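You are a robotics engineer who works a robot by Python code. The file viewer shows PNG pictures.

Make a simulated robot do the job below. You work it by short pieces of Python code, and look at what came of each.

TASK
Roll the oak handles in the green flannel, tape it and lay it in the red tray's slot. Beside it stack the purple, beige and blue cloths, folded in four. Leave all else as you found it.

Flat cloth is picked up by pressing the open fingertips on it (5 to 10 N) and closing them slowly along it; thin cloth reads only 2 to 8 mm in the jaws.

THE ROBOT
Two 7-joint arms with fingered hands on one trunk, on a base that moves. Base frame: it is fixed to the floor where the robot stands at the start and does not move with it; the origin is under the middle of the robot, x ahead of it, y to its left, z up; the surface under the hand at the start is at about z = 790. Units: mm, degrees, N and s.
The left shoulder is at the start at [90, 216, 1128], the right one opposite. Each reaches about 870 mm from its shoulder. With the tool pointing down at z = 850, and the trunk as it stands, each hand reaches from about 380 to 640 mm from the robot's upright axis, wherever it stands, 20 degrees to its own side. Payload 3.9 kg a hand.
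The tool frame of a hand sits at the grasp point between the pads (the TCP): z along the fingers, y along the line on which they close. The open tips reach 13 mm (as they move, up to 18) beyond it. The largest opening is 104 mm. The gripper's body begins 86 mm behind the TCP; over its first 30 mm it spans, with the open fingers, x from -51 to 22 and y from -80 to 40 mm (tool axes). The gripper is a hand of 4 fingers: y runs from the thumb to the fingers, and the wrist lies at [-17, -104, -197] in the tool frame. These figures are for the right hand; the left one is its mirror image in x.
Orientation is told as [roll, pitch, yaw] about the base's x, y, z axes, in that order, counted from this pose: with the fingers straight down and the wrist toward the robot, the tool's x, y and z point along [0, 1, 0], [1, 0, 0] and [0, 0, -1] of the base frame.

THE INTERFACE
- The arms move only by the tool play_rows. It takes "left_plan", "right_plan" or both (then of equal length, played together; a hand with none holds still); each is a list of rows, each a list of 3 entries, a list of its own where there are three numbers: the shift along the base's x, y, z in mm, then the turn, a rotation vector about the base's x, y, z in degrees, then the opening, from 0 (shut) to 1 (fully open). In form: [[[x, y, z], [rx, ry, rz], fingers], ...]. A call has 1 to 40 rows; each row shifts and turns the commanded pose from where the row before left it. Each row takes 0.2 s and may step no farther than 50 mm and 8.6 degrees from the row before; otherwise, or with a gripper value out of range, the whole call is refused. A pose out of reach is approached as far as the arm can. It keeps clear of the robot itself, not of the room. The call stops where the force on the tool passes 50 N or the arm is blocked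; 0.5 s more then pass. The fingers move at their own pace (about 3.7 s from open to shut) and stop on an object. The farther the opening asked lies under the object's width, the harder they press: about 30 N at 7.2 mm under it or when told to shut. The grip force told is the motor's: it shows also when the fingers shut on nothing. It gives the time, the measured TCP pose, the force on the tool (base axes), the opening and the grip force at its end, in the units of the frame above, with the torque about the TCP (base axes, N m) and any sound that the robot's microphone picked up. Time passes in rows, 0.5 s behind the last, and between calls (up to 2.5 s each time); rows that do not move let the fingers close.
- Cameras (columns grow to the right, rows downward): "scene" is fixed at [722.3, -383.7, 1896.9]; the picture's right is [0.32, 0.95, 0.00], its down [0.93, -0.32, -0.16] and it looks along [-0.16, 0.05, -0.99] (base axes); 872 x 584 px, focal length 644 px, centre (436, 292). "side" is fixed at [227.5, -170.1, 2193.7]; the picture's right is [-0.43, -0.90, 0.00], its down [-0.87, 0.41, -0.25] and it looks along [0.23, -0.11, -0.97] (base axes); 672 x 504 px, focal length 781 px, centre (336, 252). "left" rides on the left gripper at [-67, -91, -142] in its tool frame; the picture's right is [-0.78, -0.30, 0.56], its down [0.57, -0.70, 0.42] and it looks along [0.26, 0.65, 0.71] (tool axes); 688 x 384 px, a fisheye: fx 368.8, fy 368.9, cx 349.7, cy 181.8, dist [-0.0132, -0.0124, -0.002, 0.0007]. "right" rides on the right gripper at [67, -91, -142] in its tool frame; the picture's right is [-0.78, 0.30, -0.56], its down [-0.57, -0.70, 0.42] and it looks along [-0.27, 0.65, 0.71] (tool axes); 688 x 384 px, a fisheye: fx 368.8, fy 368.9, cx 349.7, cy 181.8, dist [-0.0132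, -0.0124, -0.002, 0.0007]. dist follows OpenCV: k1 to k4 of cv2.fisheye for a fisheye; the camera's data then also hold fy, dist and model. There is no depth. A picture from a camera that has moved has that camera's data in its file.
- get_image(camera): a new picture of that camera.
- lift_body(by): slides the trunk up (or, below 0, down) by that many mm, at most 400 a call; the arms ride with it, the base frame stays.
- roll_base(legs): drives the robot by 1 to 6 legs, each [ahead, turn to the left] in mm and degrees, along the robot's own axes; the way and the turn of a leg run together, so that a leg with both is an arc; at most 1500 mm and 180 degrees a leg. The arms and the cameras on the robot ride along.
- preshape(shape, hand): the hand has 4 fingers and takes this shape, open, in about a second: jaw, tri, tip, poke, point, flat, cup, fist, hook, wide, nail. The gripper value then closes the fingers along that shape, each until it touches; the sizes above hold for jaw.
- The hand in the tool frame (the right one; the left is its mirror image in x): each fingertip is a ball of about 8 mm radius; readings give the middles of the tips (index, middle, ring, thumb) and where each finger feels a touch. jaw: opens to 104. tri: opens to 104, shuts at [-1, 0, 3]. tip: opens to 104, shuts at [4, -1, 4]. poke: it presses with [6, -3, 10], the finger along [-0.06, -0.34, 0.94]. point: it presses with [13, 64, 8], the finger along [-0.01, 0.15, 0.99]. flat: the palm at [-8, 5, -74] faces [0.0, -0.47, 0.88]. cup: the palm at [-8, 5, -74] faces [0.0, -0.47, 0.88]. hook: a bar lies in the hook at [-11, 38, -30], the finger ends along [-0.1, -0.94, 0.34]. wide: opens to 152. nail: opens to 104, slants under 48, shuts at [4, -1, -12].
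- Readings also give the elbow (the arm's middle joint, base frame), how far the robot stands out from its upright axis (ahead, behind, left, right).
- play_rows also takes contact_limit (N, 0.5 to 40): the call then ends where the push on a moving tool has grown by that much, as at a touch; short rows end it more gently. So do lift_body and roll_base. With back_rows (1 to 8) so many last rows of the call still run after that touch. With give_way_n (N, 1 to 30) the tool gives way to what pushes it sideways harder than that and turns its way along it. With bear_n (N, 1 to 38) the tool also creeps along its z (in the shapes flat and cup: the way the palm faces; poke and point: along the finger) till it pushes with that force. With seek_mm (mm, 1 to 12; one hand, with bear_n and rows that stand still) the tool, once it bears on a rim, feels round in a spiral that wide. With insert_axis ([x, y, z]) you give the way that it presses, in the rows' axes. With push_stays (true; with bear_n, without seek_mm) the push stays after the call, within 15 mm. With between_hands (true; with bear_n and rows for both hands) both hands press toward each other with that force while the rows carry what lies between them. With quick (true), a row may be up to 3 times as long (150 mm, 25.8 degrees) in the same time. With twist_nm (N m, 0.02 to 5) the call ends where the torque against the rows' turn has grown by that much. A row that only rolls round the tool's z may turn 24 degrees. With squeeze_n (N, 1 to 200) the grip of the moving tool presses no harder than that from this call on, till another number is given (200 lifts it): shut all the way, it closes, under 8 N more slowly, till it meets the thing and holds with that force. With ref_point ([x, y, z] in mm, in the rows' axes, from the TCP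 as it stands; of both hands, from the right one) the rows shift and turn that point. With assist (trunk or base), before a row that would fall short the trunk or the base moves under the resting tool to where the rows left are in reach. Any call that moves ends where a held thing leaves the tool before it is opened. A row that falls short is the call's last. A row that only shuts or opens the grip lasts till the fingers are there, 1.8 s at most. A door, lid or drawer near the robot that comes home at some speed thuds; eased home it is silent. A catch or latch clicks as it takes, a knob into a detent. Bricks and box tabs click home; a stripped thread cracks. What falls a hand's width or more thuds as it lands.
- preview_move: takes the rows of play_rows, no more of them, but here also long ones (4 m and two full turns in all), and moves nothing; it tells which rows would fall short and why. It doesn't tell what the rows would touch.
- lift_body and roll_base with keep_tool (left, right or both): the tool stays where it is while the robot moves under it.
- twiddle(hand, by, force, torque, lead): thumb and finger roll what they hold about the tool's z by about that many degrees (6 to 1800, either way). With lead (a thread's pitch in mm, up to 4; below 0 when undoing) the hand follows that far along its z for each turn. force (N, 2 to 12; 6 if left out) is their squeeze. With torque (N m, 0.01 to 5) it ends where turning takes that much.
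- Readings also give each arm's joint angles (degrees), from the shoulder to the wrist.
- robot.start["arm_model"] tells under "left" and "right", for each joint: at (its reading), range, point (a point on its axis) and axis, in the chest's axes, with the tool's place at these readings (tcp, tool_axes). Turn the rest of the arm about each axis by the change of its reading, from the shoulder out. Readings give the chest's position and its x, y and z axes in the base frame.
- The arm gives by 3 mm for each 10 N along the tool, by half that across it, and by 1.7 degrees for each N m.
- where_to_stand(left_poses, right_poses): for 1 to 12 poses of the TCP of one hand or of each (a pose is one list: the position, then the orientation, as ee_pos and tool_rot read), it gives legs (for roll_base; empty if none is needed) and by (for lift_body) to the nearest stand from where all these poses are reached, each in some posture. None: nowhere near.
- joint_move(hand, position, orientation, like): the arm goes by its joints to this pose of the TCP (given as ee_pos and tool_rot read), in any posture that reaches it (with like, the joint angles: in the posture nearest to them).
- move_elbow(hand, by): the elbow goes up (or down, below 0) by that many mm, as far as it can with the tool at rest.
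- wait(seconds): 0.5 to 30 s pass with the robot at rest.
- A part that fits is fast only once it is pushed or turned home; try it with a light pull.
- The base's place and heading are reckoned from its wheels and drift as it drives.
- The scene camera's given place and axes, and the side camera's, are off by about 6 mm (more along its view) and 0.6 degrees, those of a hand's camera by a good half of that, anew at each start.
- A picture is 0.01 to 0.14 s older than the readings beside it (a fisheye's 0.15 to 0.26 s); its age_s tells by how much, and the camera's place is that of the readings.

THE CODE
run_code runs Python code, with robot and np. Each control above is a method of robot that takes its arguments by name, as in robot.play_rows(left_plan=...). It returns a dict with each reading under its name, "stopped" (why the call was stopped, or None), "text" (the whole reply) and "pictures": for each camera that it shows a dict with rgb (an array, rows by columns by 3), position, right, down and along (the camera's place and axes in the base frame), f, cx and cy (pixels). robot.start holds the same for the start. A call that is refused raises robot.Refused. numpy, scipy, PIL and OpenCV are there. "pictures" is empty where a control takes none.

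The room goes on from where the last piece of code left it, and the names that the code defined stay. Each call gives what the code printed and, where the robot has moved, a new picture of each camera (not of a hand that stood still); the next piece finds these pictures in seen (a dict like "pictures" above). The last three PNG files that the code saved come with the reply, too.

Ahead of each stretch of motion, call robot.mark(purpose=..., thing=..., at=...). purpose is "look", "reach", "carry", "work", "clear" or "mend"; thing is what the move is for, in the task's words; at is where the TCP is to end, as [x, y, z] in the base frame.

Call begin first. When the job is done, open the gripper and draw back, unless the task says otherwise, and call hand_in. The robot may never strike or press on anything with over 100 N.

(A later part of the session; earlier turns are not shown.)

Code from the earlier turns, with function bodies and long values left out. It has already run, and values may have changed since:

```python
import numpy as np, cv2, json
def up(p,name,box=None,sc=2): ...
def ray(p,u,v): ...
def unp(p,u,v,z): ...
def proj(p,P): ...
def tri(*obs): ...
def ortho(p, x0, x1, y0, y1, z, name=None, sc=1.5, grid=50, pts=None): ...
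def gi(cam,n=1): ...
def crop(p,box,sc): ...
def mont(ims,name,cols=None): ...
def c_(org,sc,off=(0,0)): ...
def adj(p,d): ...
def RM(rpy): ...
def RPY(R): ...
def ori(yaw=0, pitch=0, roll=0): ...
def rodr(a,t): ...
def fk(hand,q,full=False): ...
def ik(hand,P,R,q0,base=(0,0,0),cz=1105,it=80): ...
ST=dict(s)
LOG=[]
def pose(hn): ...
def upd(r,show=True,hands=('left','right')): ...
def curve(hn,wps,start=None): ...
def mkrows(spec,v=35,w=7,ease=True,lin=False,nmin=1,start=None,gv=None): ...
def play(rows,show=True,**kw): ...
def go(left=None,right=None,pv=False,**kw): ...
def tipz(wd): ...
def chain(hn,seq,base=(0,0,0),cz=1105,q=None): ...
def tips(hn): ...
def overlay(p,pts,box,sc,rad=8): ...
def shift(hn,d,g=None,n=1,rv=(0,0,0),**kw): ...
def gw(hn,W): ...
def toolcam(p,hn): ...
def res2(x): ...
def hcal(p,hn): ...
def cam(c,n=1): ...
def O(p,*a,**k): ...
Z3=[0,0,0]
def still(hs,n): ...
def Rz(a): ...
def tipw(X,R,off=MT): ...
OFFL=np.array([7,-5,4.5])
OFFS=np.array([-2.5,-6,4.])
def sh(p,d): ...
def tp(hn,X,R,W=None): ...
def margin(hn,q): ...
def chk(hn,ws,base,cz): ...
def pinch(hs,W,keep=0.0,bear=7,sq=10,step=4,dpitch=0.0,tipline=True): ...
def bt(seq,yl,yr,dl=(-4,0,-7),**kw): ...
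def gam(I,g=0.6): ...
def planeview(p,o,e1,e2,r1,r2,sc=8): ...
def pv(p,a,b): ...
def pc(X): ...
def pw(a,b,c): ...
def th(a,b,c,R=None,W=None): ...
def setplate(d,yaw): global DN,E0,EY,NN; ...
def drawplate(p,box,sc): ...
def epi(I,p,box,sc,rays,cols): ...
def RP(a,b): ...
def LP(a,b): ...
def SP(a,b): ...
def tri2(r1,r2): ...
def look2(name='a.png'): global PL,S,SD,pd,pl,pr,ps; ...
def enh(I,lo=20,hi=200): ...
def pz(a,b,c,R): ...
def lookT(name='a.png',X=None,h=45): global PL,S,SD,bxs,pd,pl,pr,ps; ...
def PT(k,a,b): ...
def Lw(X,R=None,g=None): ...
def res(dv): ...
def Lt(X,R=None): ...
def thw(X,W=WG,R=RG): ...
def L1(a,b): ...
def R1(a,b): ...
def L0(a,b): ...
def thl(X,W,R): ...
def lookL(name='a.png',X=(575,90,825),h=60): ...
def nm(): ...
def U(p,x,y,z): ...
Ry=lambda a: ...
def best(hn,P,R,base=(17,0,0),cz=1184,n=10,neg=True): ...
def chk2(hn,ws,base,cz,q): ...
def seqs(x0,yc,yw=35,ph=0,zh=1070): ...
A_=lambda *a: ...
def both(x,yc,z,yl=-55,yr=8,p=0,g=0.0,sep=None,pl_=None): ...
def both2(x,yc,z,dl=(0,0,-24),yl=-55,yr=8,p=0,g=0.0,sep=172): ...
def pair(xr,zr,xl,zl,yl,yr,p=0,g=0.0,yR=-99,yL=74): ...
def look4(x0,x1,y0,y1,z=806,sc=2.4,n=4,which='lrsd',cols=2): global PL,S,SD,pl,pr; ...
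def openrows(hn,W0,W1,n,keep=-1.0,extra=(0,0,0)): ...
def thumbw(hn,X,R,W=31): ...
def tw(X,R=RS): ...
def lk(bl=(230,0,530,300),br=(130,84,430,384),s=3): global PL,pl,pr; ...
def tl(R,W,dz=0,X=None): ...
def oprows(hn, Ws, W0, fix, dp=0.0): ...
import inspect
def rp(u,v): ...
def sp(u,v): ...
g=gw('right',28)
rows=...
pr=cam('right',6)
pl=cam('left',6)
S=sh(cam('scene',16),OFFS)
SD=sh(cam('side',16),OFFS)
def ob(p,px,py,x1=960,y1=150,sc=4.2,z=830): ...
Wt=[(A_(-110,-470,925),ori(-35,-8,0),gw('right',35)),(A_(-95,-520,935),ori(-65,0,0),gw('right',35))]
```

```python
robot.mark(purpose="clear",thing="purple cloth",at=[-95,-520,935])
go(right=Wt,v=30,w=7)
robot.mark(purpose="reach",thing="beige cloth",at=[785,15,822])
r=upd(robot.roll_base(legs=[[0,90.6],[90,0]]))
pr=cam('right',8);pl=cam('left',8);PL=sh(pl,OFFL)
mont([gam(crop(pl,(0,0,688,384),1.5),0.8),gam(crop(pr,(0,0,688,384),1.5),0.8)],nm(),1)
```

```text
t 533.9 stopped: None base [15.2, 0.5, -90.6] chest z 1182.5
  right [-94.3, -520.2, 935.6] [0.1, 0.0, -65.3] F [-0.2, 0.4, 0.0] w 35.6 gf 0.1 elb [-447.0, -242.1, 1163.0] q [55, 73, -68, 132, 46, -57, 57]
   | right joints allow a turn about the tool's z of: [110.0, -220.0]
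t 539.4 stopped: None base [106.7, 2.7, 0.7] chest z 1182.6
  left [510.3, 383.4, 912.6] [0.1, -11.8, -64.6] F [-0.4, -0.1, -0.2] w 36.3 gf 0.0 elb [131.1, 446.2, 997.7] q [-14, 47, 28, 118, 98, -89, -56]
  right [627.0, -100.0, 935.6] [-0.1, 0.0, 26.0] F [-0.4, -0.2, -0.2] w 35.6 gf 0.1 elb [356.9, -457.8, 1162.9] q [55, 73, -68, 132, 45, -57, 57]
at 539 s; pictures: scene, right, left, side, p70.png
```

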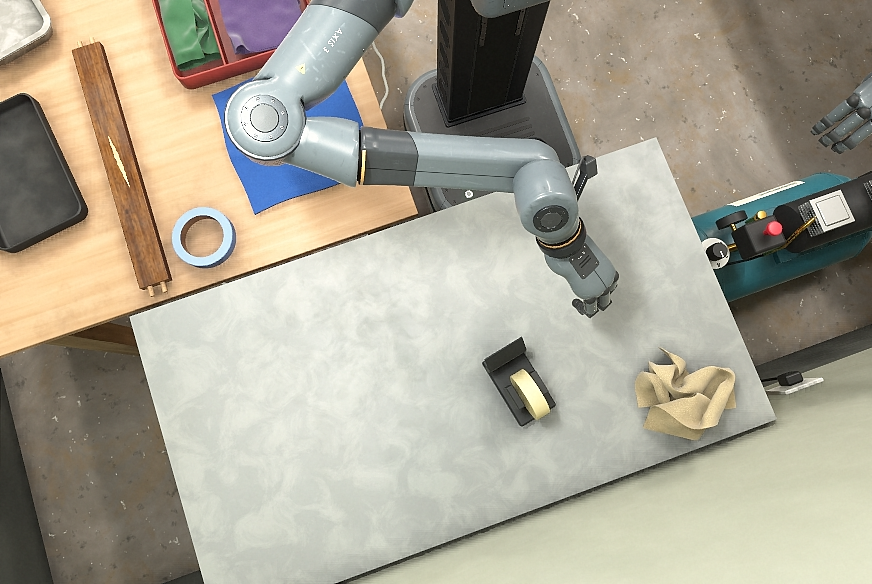

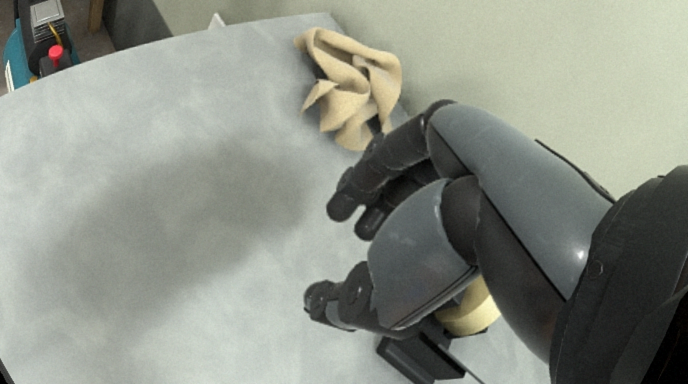

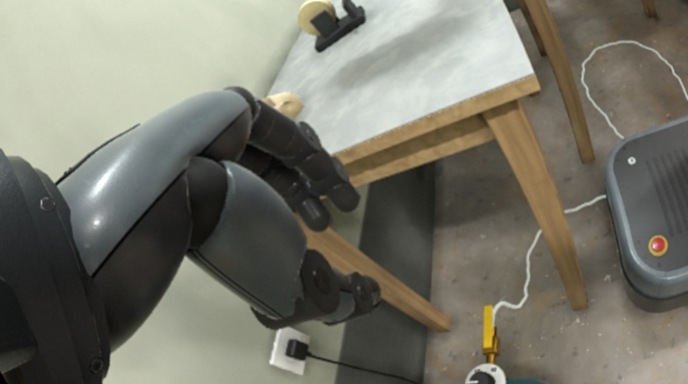

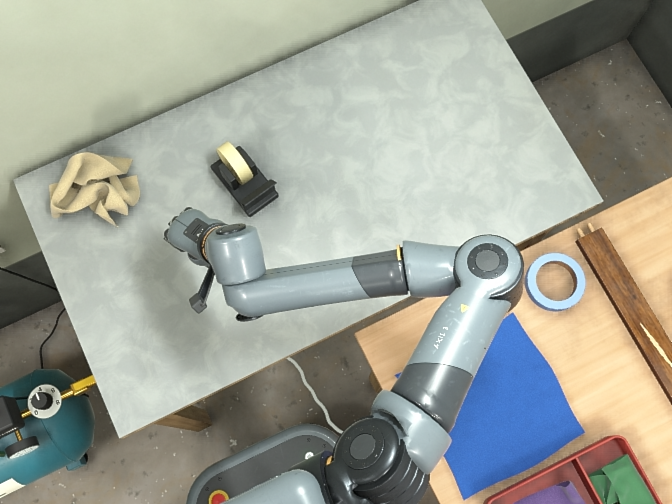

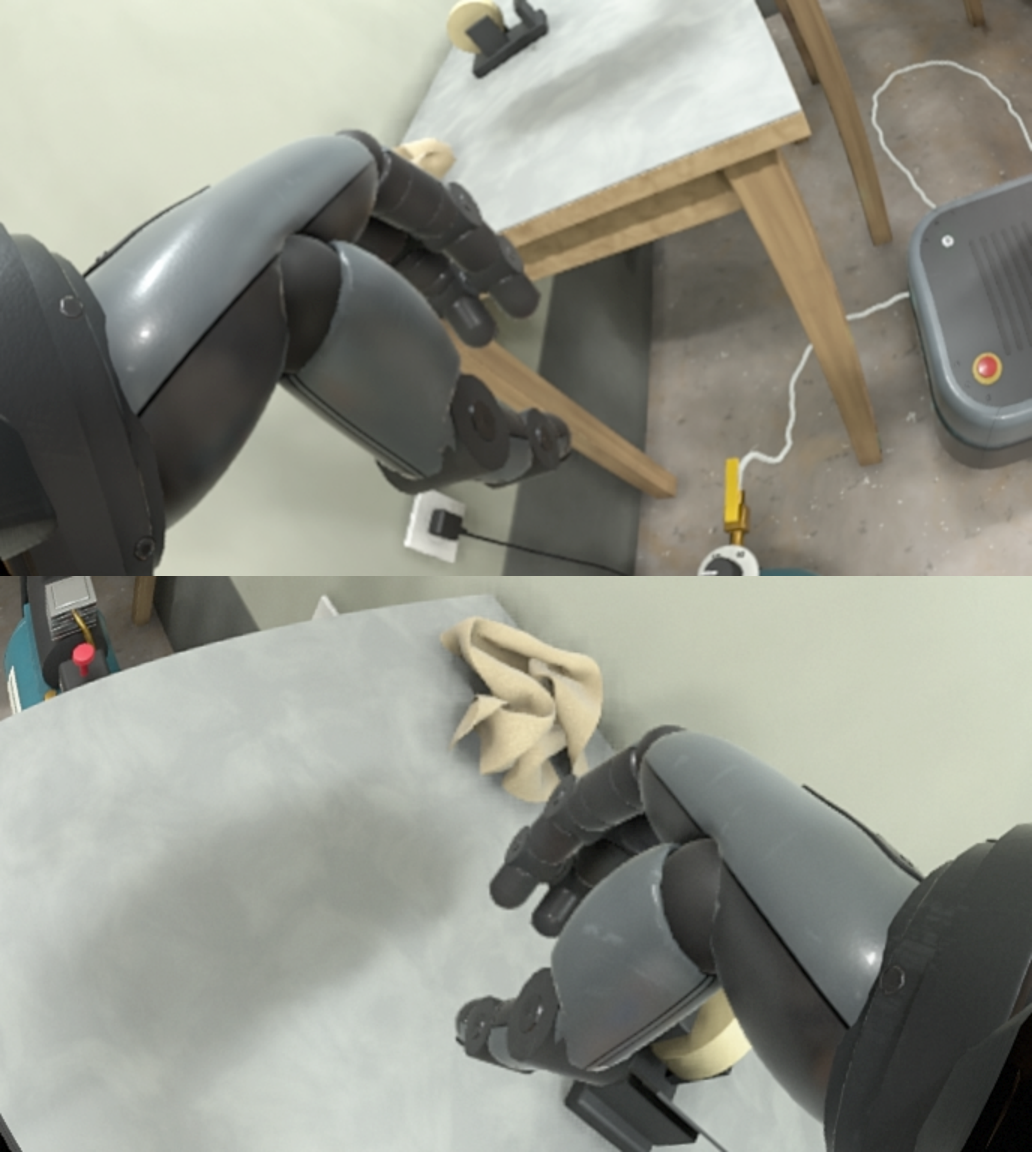

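```python
Wl=[(A_(660,200,915),ori(-66,-8,0),gw('left',35)),(A_(772,35,895),ori(-67,-5,0),gw('left',35))]
go(left=Wl,pv=True)
go(left=Wl,v=36)
pr=cam('right',10);pl=cam('left',10);PL=sh(pl,OFFL)
mont([gam(crop(pl,(200,60,480,340),3.5),1.0),gam(crop(pr,(270,10,430,170),6),1.0)],nm(),2)
look4(730,960,-80,150,z=820,sc=3.5,n=6)
```

```text
14 rows: every row is in reach
left fingertips at the last pose, as now bent (base frame): [[775.0, 8.0, 893.0], [793.0, 15.0, 893.0], [812.0, 24.0, 896.0], [762.0, 60.0, 890.0]]
t 542.7 stopped: None base [106.7, 2.7, 0.7] chest z 1182.4
  left [772.7, 35.1, 894.5] [-0.2, -5.3, -66.9] F [-0.5, -0.3, -0.3] w 36.3 gf 0.1 elb [421.0, 290.9, 1027.0] q [48, 23, -30, 77, 66, -70, -32]
   | left joints allow a turn about the tool's z of: [40.0, -160.0]
at 543 s; pictures: scene, left, side, p71.png, p72.png
```

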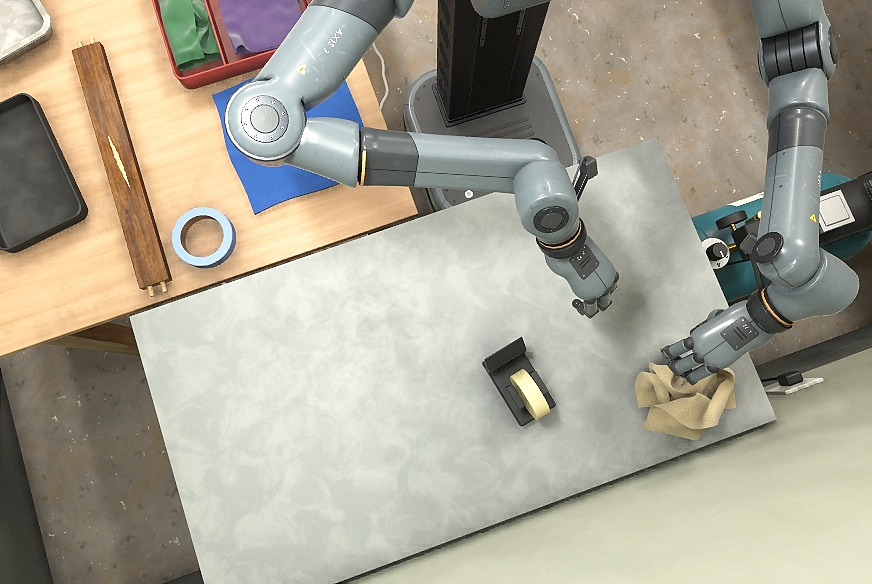

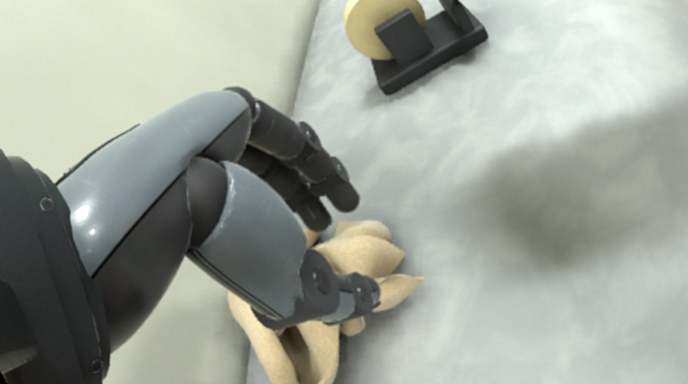

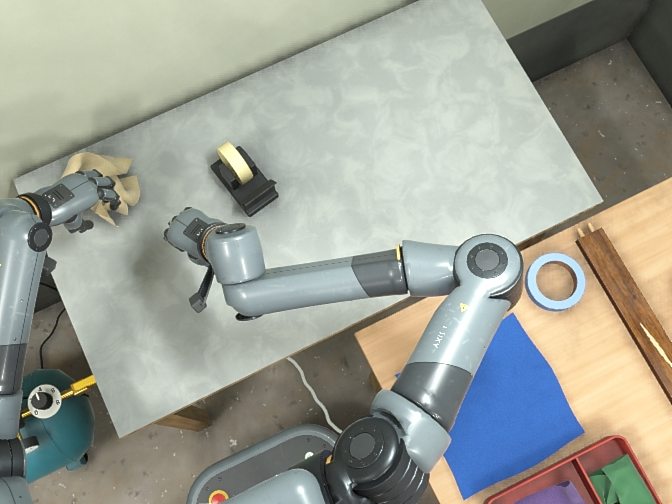

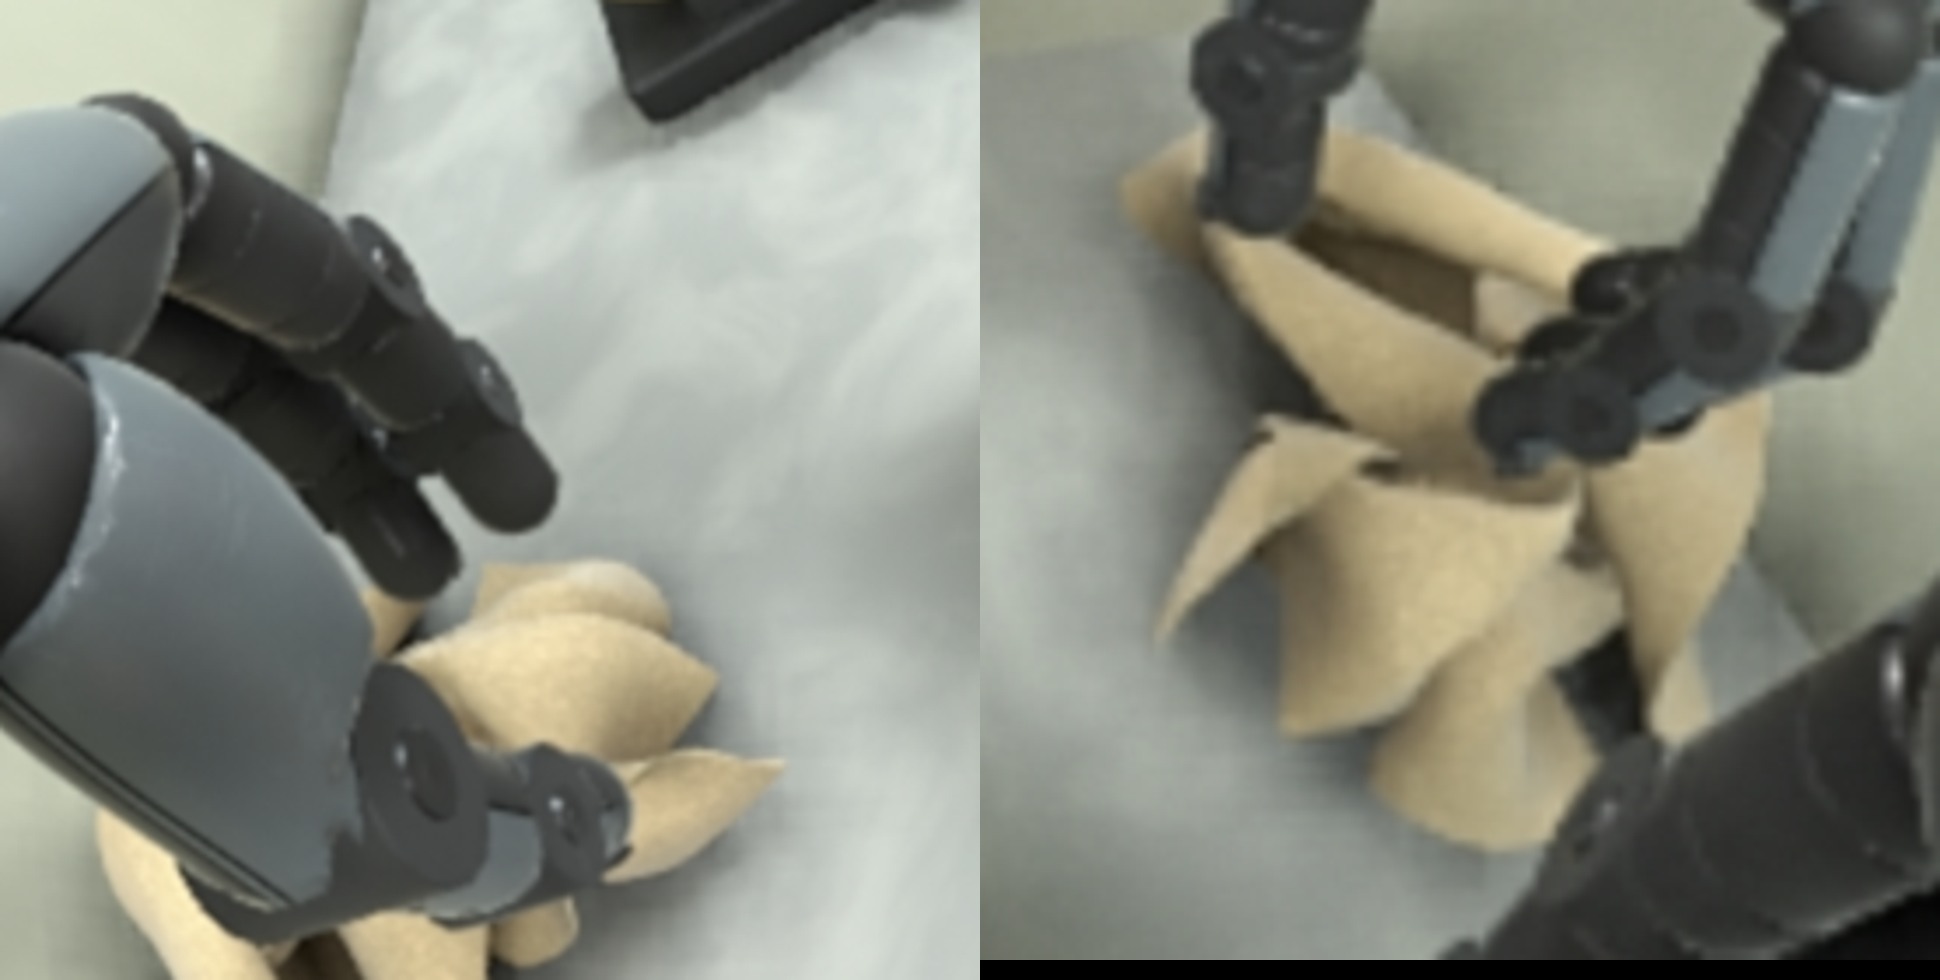

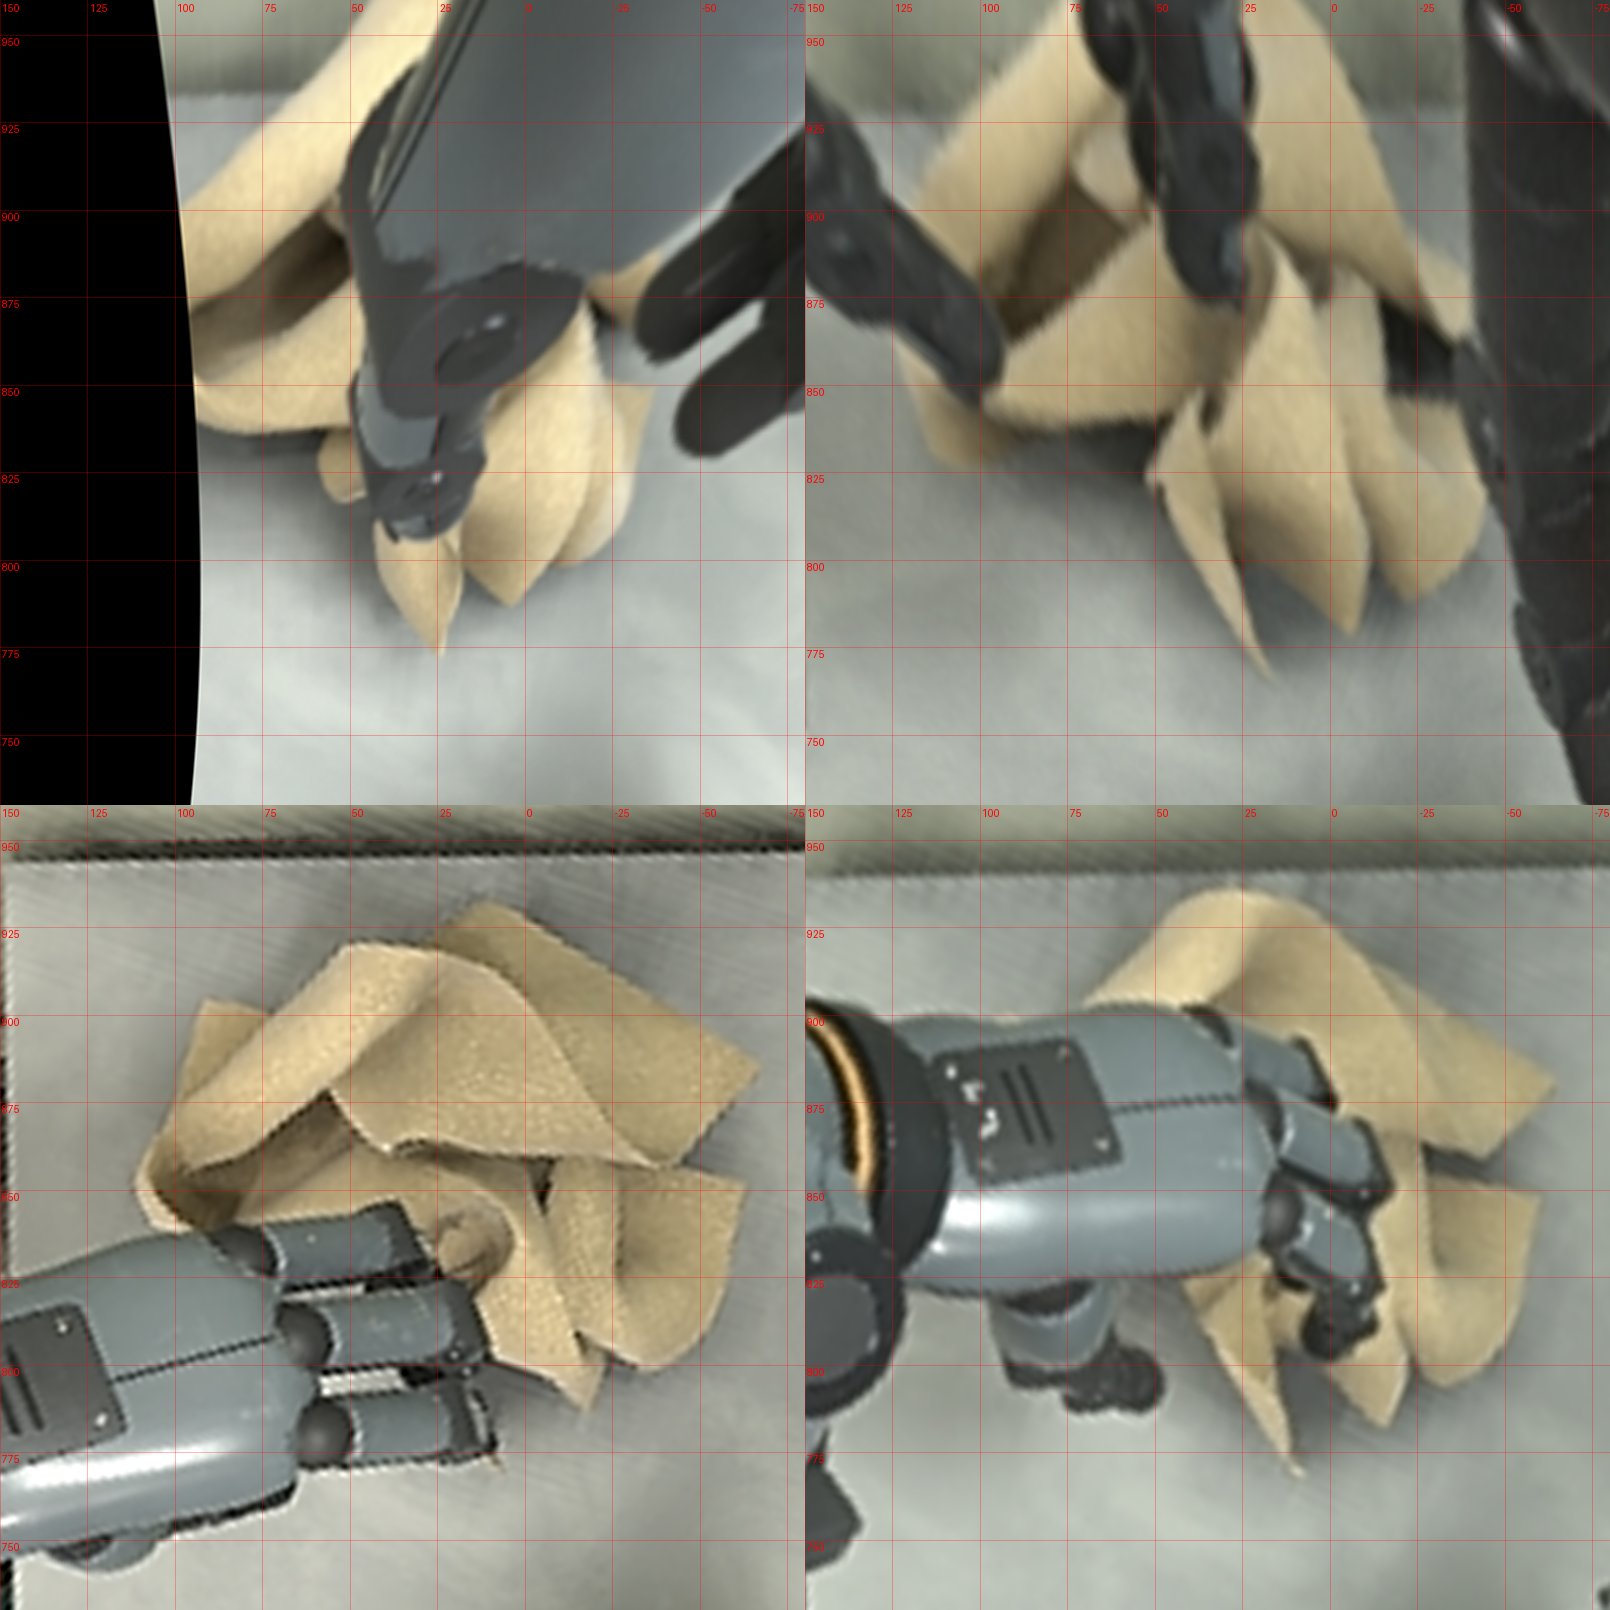

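```python
lp=lambda u,v:(PL,200+u/3.5,60+v/3.5)
rp=lambda u,v:(pr,270+(u-980)/6,10+v/6)
for n_,a,b in [('D tip',(785,765),(1157,645)),('pleat tip',(718,680),(1285,738)),('C near',(665,612),(1372,775))]:
    print(n_,tri(lp(*a),rp(*b)))
seen_=set()
for L in LOG:
    for hn in('left','right'):
        s=L.get(hn+'_shape')
        if s and s!='jaw':
            k=(hn,s,int(L[hn+'_grip_width']//15))
            if k not in seen_:
                seen_.add(k);print(hn,s,L[hn+'_grip_width'],np.round(L[hn+'_fingertips']).tolist())
print(tips('left')+OFFL, OFFS, OFFL)
# index tip of left hand seen by the right camera
print(proj(pr,tips('left')[0]+OFFL),proj(pr,tips('left')[3]+OFFL), rp(1510,420)[1:],rp(1262,190)[1:])
```

```text
D tip (array([777.1,  20.6, 809. ]), [0.5, 0.5])
pleat tip (array([795. ,  -2.9, 803.9]), [0.5, 0.5])
C near (array([803.6, -17.8, 809.7]), [1.8, 1.8])
right wide 151.1 [[14.0, 82.0, -13.0], [-10.0, 84.0, -13.0], [-37.0, 79.0, -13.0], [-0.0, -84.0, -14.0]]
right wide 129.5 [[14.0, 71.0, -5.0], [-11.0, 72.0, -4.0], [-36.0, 72.0, -7.0], [-0.0, -73.0, -5.0]]
right wide 39.1 [[9.0, 28.0, 4.0], [-11.0, 28.0, 4.0], [-32.0, 28.0, -0.0], [-0.0, -28.0, 4.0]]
right wide 56.8 [[10.0, 36.0, 4.0], [-11.0, 36.0, 4.0], [-33.0, 37.0, -0.0], [-0.0, -37.0, 3.0]]
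right wide 17.7 [[8.0, 17.0, 5.0], [-11.0, 17.0, 4.0], [-30.0, 12.0, 1.0], [0.0, -17.0, 2.0]]
right wide 93.2 [[12.0, 54.0, 4.0], [-11.0, 54.0, 4.0], [-34.0, 54.0, 0.0], [1.0, -55.0, 3.0]]
right wide 3.9 [[6.0, 8.0, 3.0], [-10.0, 8.0, 4.0], [-30.0, 5.0, -0.0], [0.0, -2.0, 0.0]]
left flat 95.9 [[-16.0, 93.0, -22.0], [12.0, 100.0, -14.0], [38.0, 90.0, -17.0], [-46.0, 53.0, -45.0]]
left flat 0.0 [[-17.0, 94.0, -24.0], [11.0, 105.0, -20.0], [39.0, 97.0, -24.0], [-41.0, 56.0, -47.0]]
right tip 92.5 [[11.0, 57.0, 3.0], [-11.0, -2.0, -44.0], [-29.0, -7.0, -49.0], [-0.0, -59.0, 2.0]]
right tip 39.1 [[9.0, 28.0, 4.0], [-11.0, -3.0, -46.0], [-30.0, -7.0, -54.0], [0.0, -29.0, 2.0]]
right tip 0.0 [[8.0, 2.0, 4.0], [-11.0, -3.0, -50.0], [-30.0, -7.0, -59.0], [-2.0, -3.0, 3.0]]
left tip 98.9 [[-12.0, 60.0, 1.0], [11.0, -2.0, -40.0], [30.0, -7.0, -48.0], [-10.0, -50.0, 4.0]]
left tip 29.7 [[-8.0, 15.0, 2.0], [11.0, -3.0, -47.0], [30.0, -7.0, -55.0], [0.0, -19.0, 1.0]]
right tip 24.6 [[9.0, 21.0, 4.0], [-11.0, -4.0, -46.0], [-30.0, -7.0, -54.0], [0.0, -22.0, 4.0]]
left tip 9.7 [[-7.0, 6.0, 1.0], [12.0, -1.0, -58.0], [30.0, -5.0, -64.0], [0.0, -5.0, 1.0]]
left poke 0.0 [[-6.0, -8.0, 1.0], [11.0, -4.0, -40.0], [29.0, -7.0, -48.0], [-18.0, 3.0, -34.0]]
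[[781.65751203   2.53933163 897.83909269]
 [799.76981788  10.03146813 897.68987068]
 [820.23376936  18.65851519 899.93057355]
 [769.9051433   54.81852886 893.21768964]] [-2.5 -6.   4. ] [ 7.  -5.   4.5]
[361.47084839  78.31584022] [317.66802871  40.12156861] (358.3333333333333, 80.0) (317.0, 41.66666666666667)
at 543 s; pictures: none, as the robot has not moved
```

```python
Dt=np.array([777.,20.6,809]);ax=np.array([np.cos(np.radians(21)),np.sin(np.radians(21)),0]);lat=np.array([-ax[1],ax[0],0])
base=tuple(ST['robot x, y, heading'])
for yaw in (95,105,111):
    for roll in(-15,-25):
        R=ori(yaw,0,roll);Pg=Dt+ax*18+lat*4;Pg[2]=821
        ws=[(A_(700,-30,915),ori(65,0,-10),0.2),(Pg-R[:,2]*55,R,0.2),(Pg,R,0.2)]
        print(yaw,roll,chk2('right',ws,base,1182.4,ST['right_joint angles']))
R=ori(107,0,-22);Pg=Dt+ax*18+lat*4;Pg[2]=821;g=gw('right',26)
Wr=[(A_(690,-45,920),ori(65,0,-10),g),(Pg-R[:,2]*55,R,g)]
Wl=[(A_(715,150,930),ori(-52,-5,0),gw('left',35)),(A_(680,200,935),ori(-40,-5,0),gw('left',35))]
go(left=Wl,right=Wr,pv=True)
```

```text
95 -15 ['e0 m35 j6 -46', 'e0 m53 j6 -55', 'e0 m44 j6 -55']
95 -25 ['e0 m35 j6 -46', 'e0 m60 j6 -41', 'e0 m51 j6 -43']
105 -15 ['e0 m35 j6 -46', 'e0 m49 j6 -63', 'e0 m38 j6 -64']
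105 -25 ['e0 m35 j6 -46', 'e0 m58 j6 -50', 'e0 m47 j6 -52']
111 -15 ['e0 m35 j6 -46', 'e0 m46 j6 -68', 'e0 m31 j6 -69']
111 -25 ['e0 m35 j6 -46', 'e0 m56 j6 -56', 'e0 m44 j6 -58']
14 rows: every row is in reach
left fingertips at the last pose, as now bent (base frame): [[694.0, 176.0, 933.0], [707.0, 192.0, 933.0], [721.0, 208.0, 936.0], [660.0, 217.0, 930.0]]
right fingertips at the last pose, as now bent (base frame): [[759.0, 47.0, 865.0], [776.0, 53.0, 872.0], [794.0, 57.0, 883.0], [781.0, 0.0, 869.0]]
at 543 s; pictures: scene, side
```

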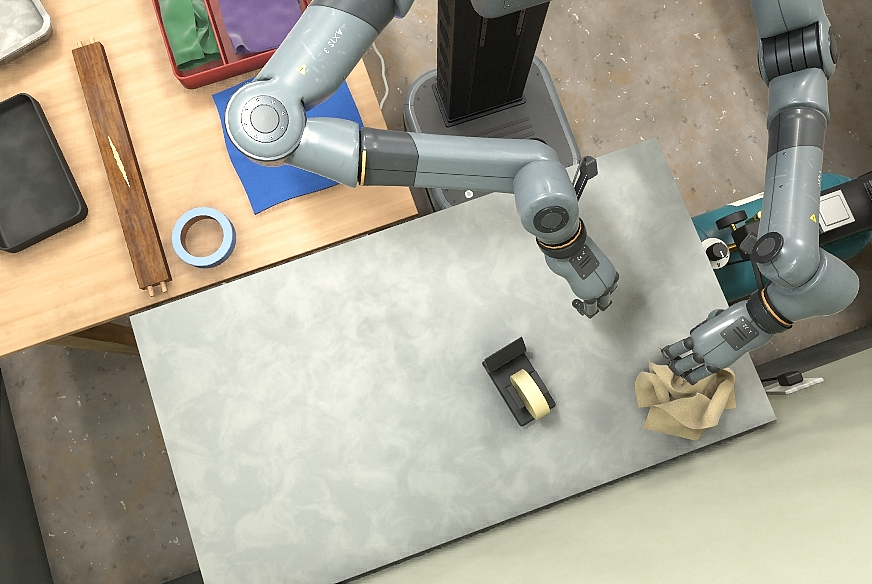

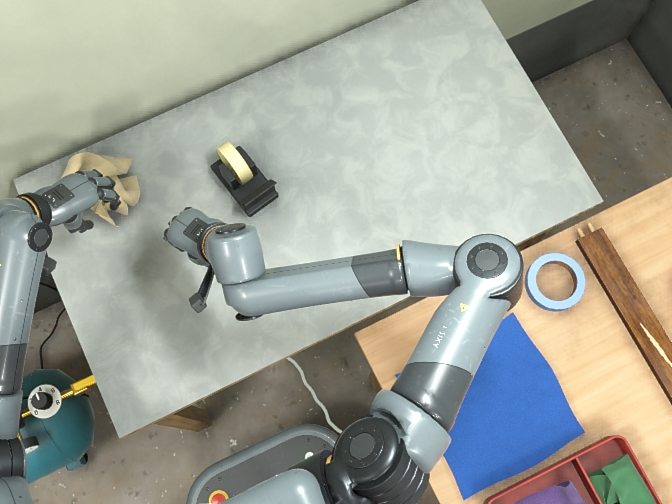

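```python
robot.mark(purpose="reach",thing="beige cloth's near corner",at=Pg.round().tolist())
go(left=Wl,right=Wr,v=30,w=7)
pr=cam('right',10);pl=cam('left',10);PL=sh(pl,OFFL)
mont([gam(crop(pl,(200,40,420,260),4),1.0),gam(crop(pr,(200,164,420,384),4),1.0)],nm(),2)
print(tips('right'))
for X in (Dt,Pg): print(proj(pr,X),proj(PL,X))
```

```text
t 546.0 stopped: None base [106.7, 2.7, 0.7] chest z 1181.9
  left [679.8, 200.0, 935.3] [-0.1, -4.8, -39.8] F [-0.3, -0.4, -0.2] w 36.3 gf 0.1 elb [294.9, 409.0, 989.0] q [20, 43, -14, 116, 55, -75, -3]
  right [773.1, 24.5, 872.4] [-22.1, 0.2, 106.9] F [-0.4, -0.4, -0.8] w 26.7 gf 0.0 elb [467.8, -297.1, 1123.8] q [69, 34, -68, 72, 103, -50, -74]
   | left joints allow a turn about the tool's z of: [180.0, -110.0]
   | right joints allow a turn about the tool's z of: [30.0, -50.0]
[[760.13177184  43.10744447 864.84168876]
 [778.455497    48.0748641  872.33340676]
 [794.38622188  52.85401386 884.26788338]
 [780.04605404   4.23588071 870.08314808]]
[260.45965784 267.07586033] [432.14273735 114.24789377]
[294.97804883 275.80356791] [411.37064895 114.66650225]
at 546 s; pictures: scene, right, left, side, p73.png
```

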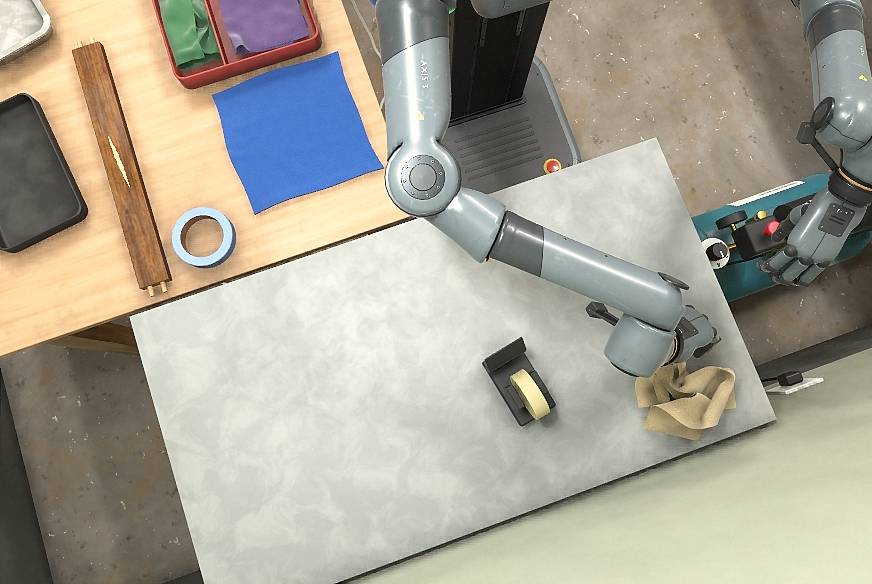

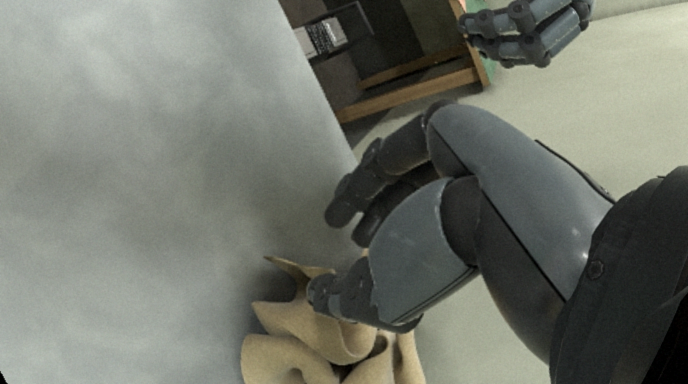

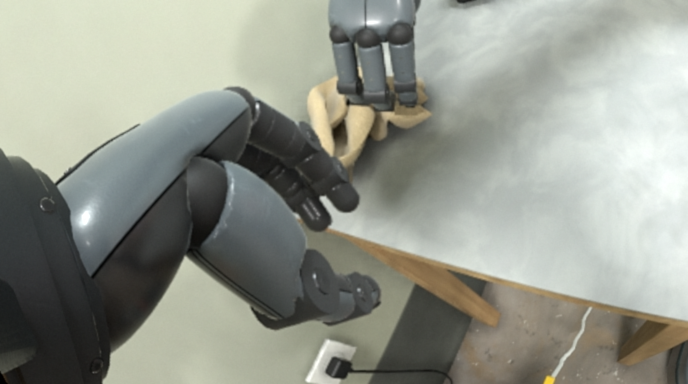

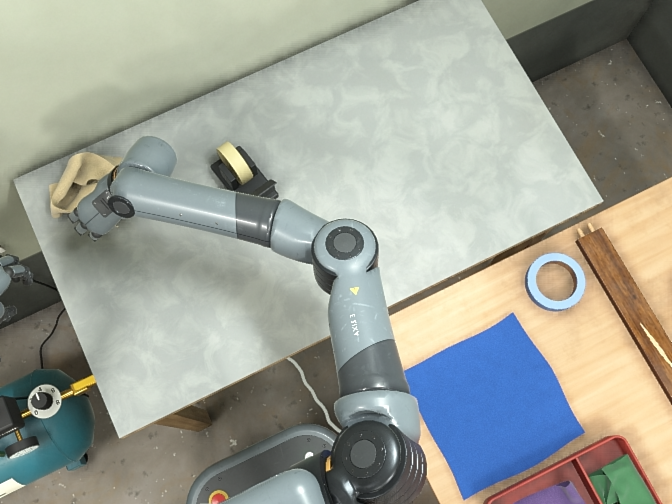

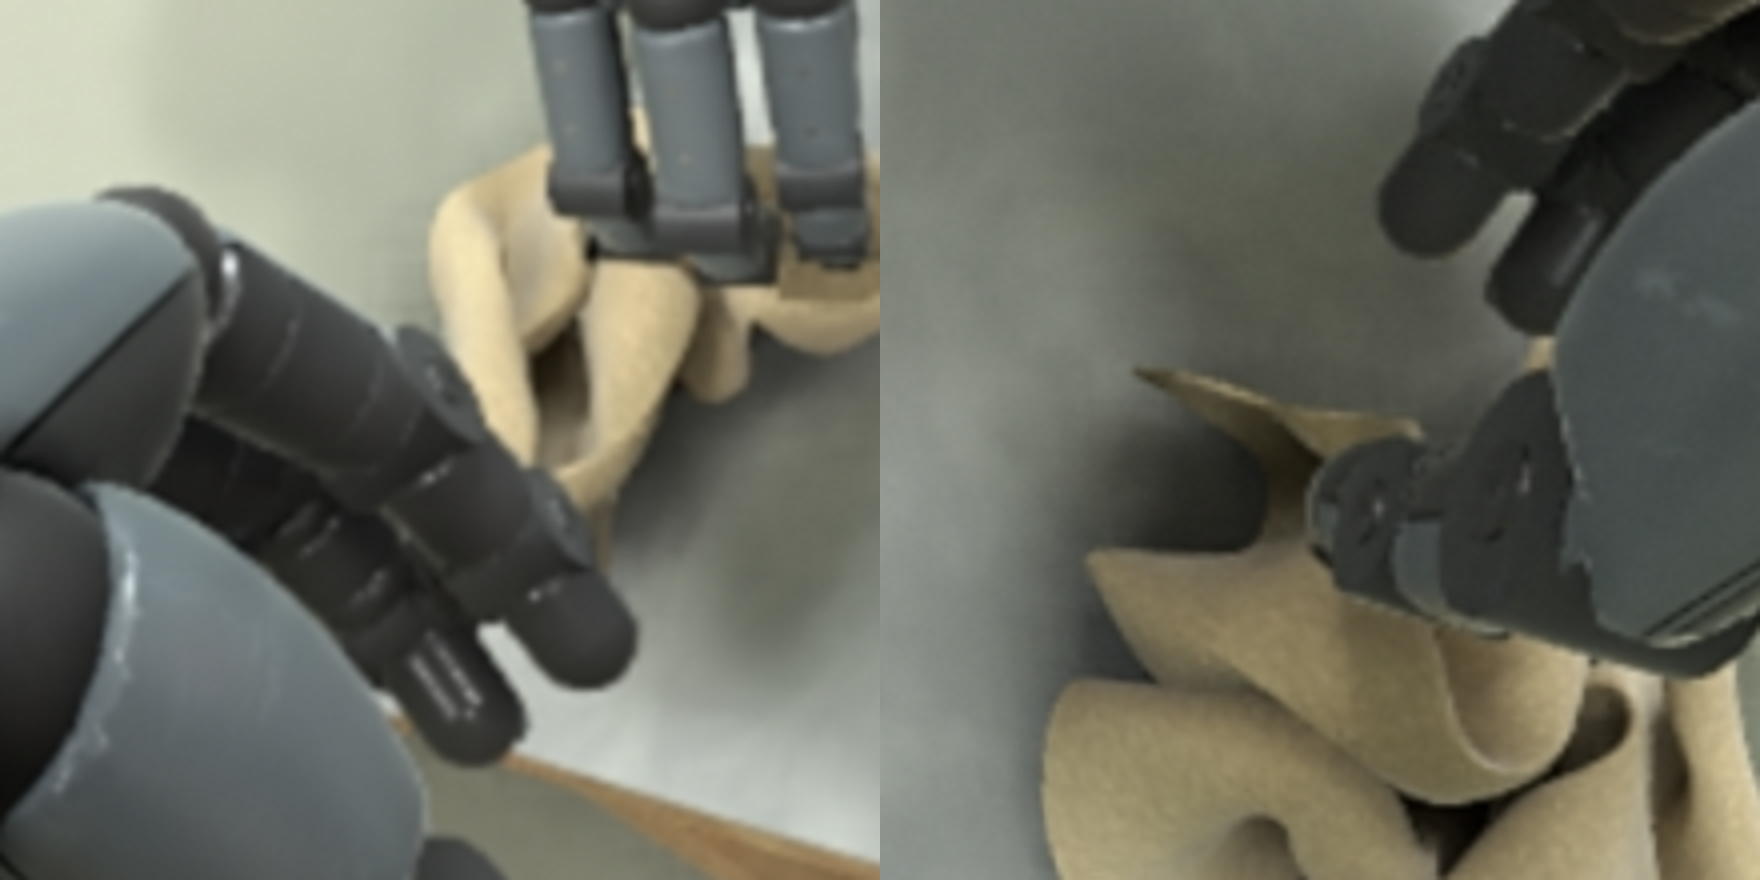

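```python
rq=lambda u,v:(pr,200+(u-880)/4,164+v/4)
for z in(805,809,814): print(z,unp(*rq(1135,372),z).round(1),unp(*rq(1090,552),z-4).round(1),unp(*rq(1265,500),z).round(1))
for z in(825,835,845): print(z,unp(*rq(1272,405),z).round(1),unp(*rq(1415,422),z).round(1))
mont([gam(crop(pl,(350,70,450,150),9),1.0),gam(crop(pr,(240,230,360,330),7.2),0.7)],nm(),2)
```

```text
805 [775.9  29.5 805. ] [793.5   6.4 801. ] [810.2  38.2 805. ]
809 [773.9  26.7 809. ] [791.2   4.1 805. ] [807.5  35.2 809. ]
814 [771.4  23.2 814. ] [788.3   1.3 810. ] [804.   31.4 814. ]
825 [786.6  33.9 825. ] [810.7  59.1 825. ]
835 [780.4  25.7 835. ] [803.   49.2 835. ]
845 [774.1  17.4 845. ] [795.2  39.4 845. ]
at 546 s; pictures: p74.png
```

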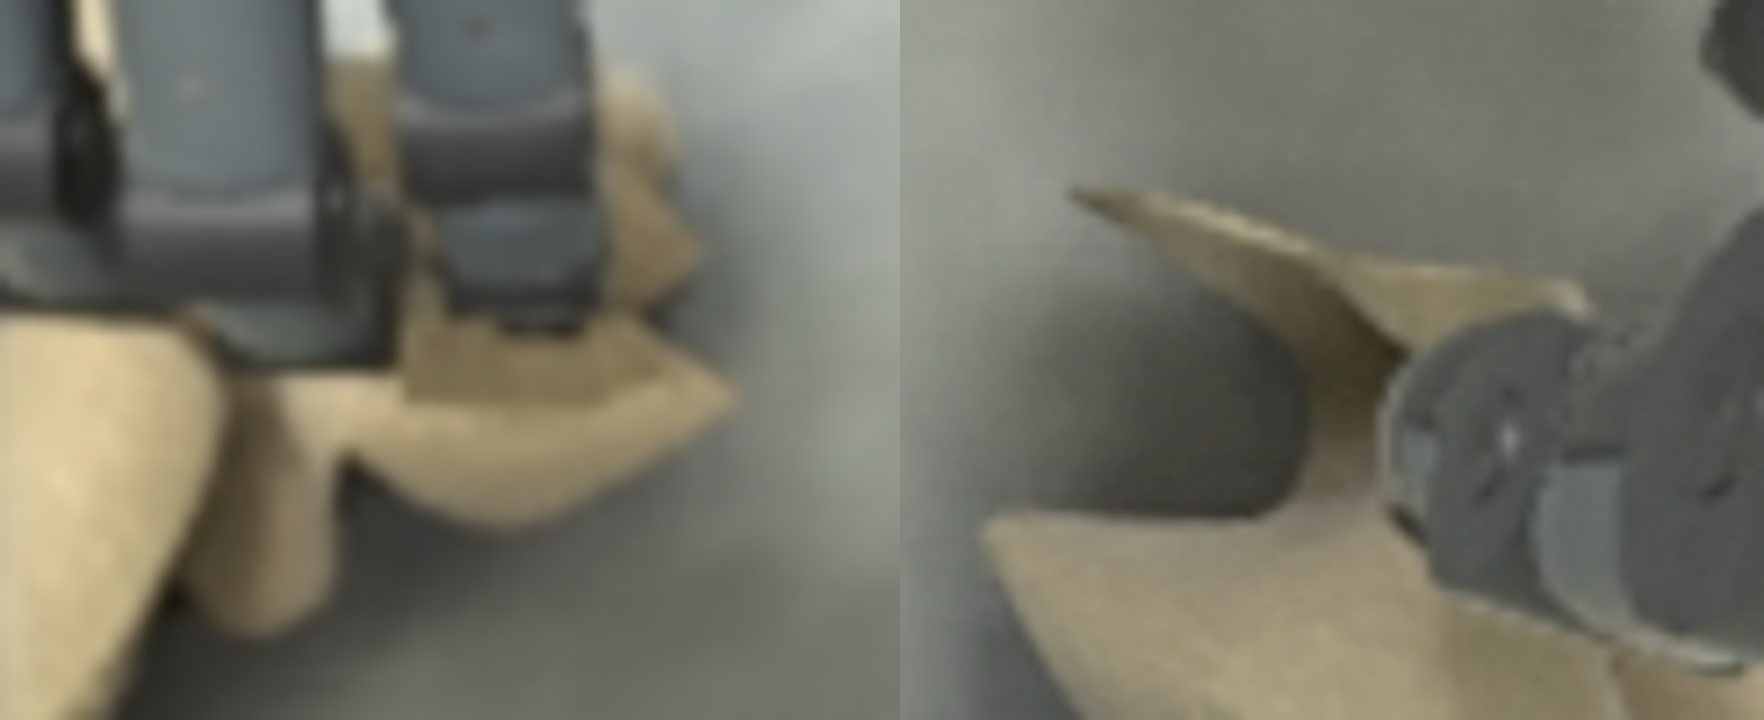

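```python
R=ori(110,0,-22);Pg=np.array([788.,39,821.5]);g=gw('right',19)
robot.mark(purpose="reach",thing="beige cloth's near corner",at=Pg.round().tolist())
go(right=[(Pg-R[:,2]*28,R,g),(Pg,R,g)],v=12,contact_limit=4)
pr=cam('right',6);a=gam(crop(pr,(240,170,400,330),5),0.7)
pl=cam('left',6);b=gam(crop(pl,(350,50,470,170),6.6),1.0)
mont([b,a],nm(),2);print(tips('right'))
```

```text
t 548.8 stopped: None base [106.6, 2.7, 0.7] chest z 1181.9
  right [786.6, 39.8, 823.1] [-21.8, -0.2, 109.8] F [-1.2, -0.3, 2.6] w 20.7 gf 0.0 elb [470.0, -244.9, 1099.3] q [67, 23, -65, 54, 105, -53, -88]
   | right_touch: [[12.8, 16.9, 13.5], -, -, -]
   | right joints allow a turn about the tool's z of: [30.0, -20.0]
[[775.28930624  53.18052162 817.15947409]
 [791.33879139  60.84512138 824.35168773]
 [807.57813907  66.22835035 834.6373298 ]
 [794.02279006  23.34857084 821.12448323]]
at 549 s; pictures: scene, right, side, p75.png
```

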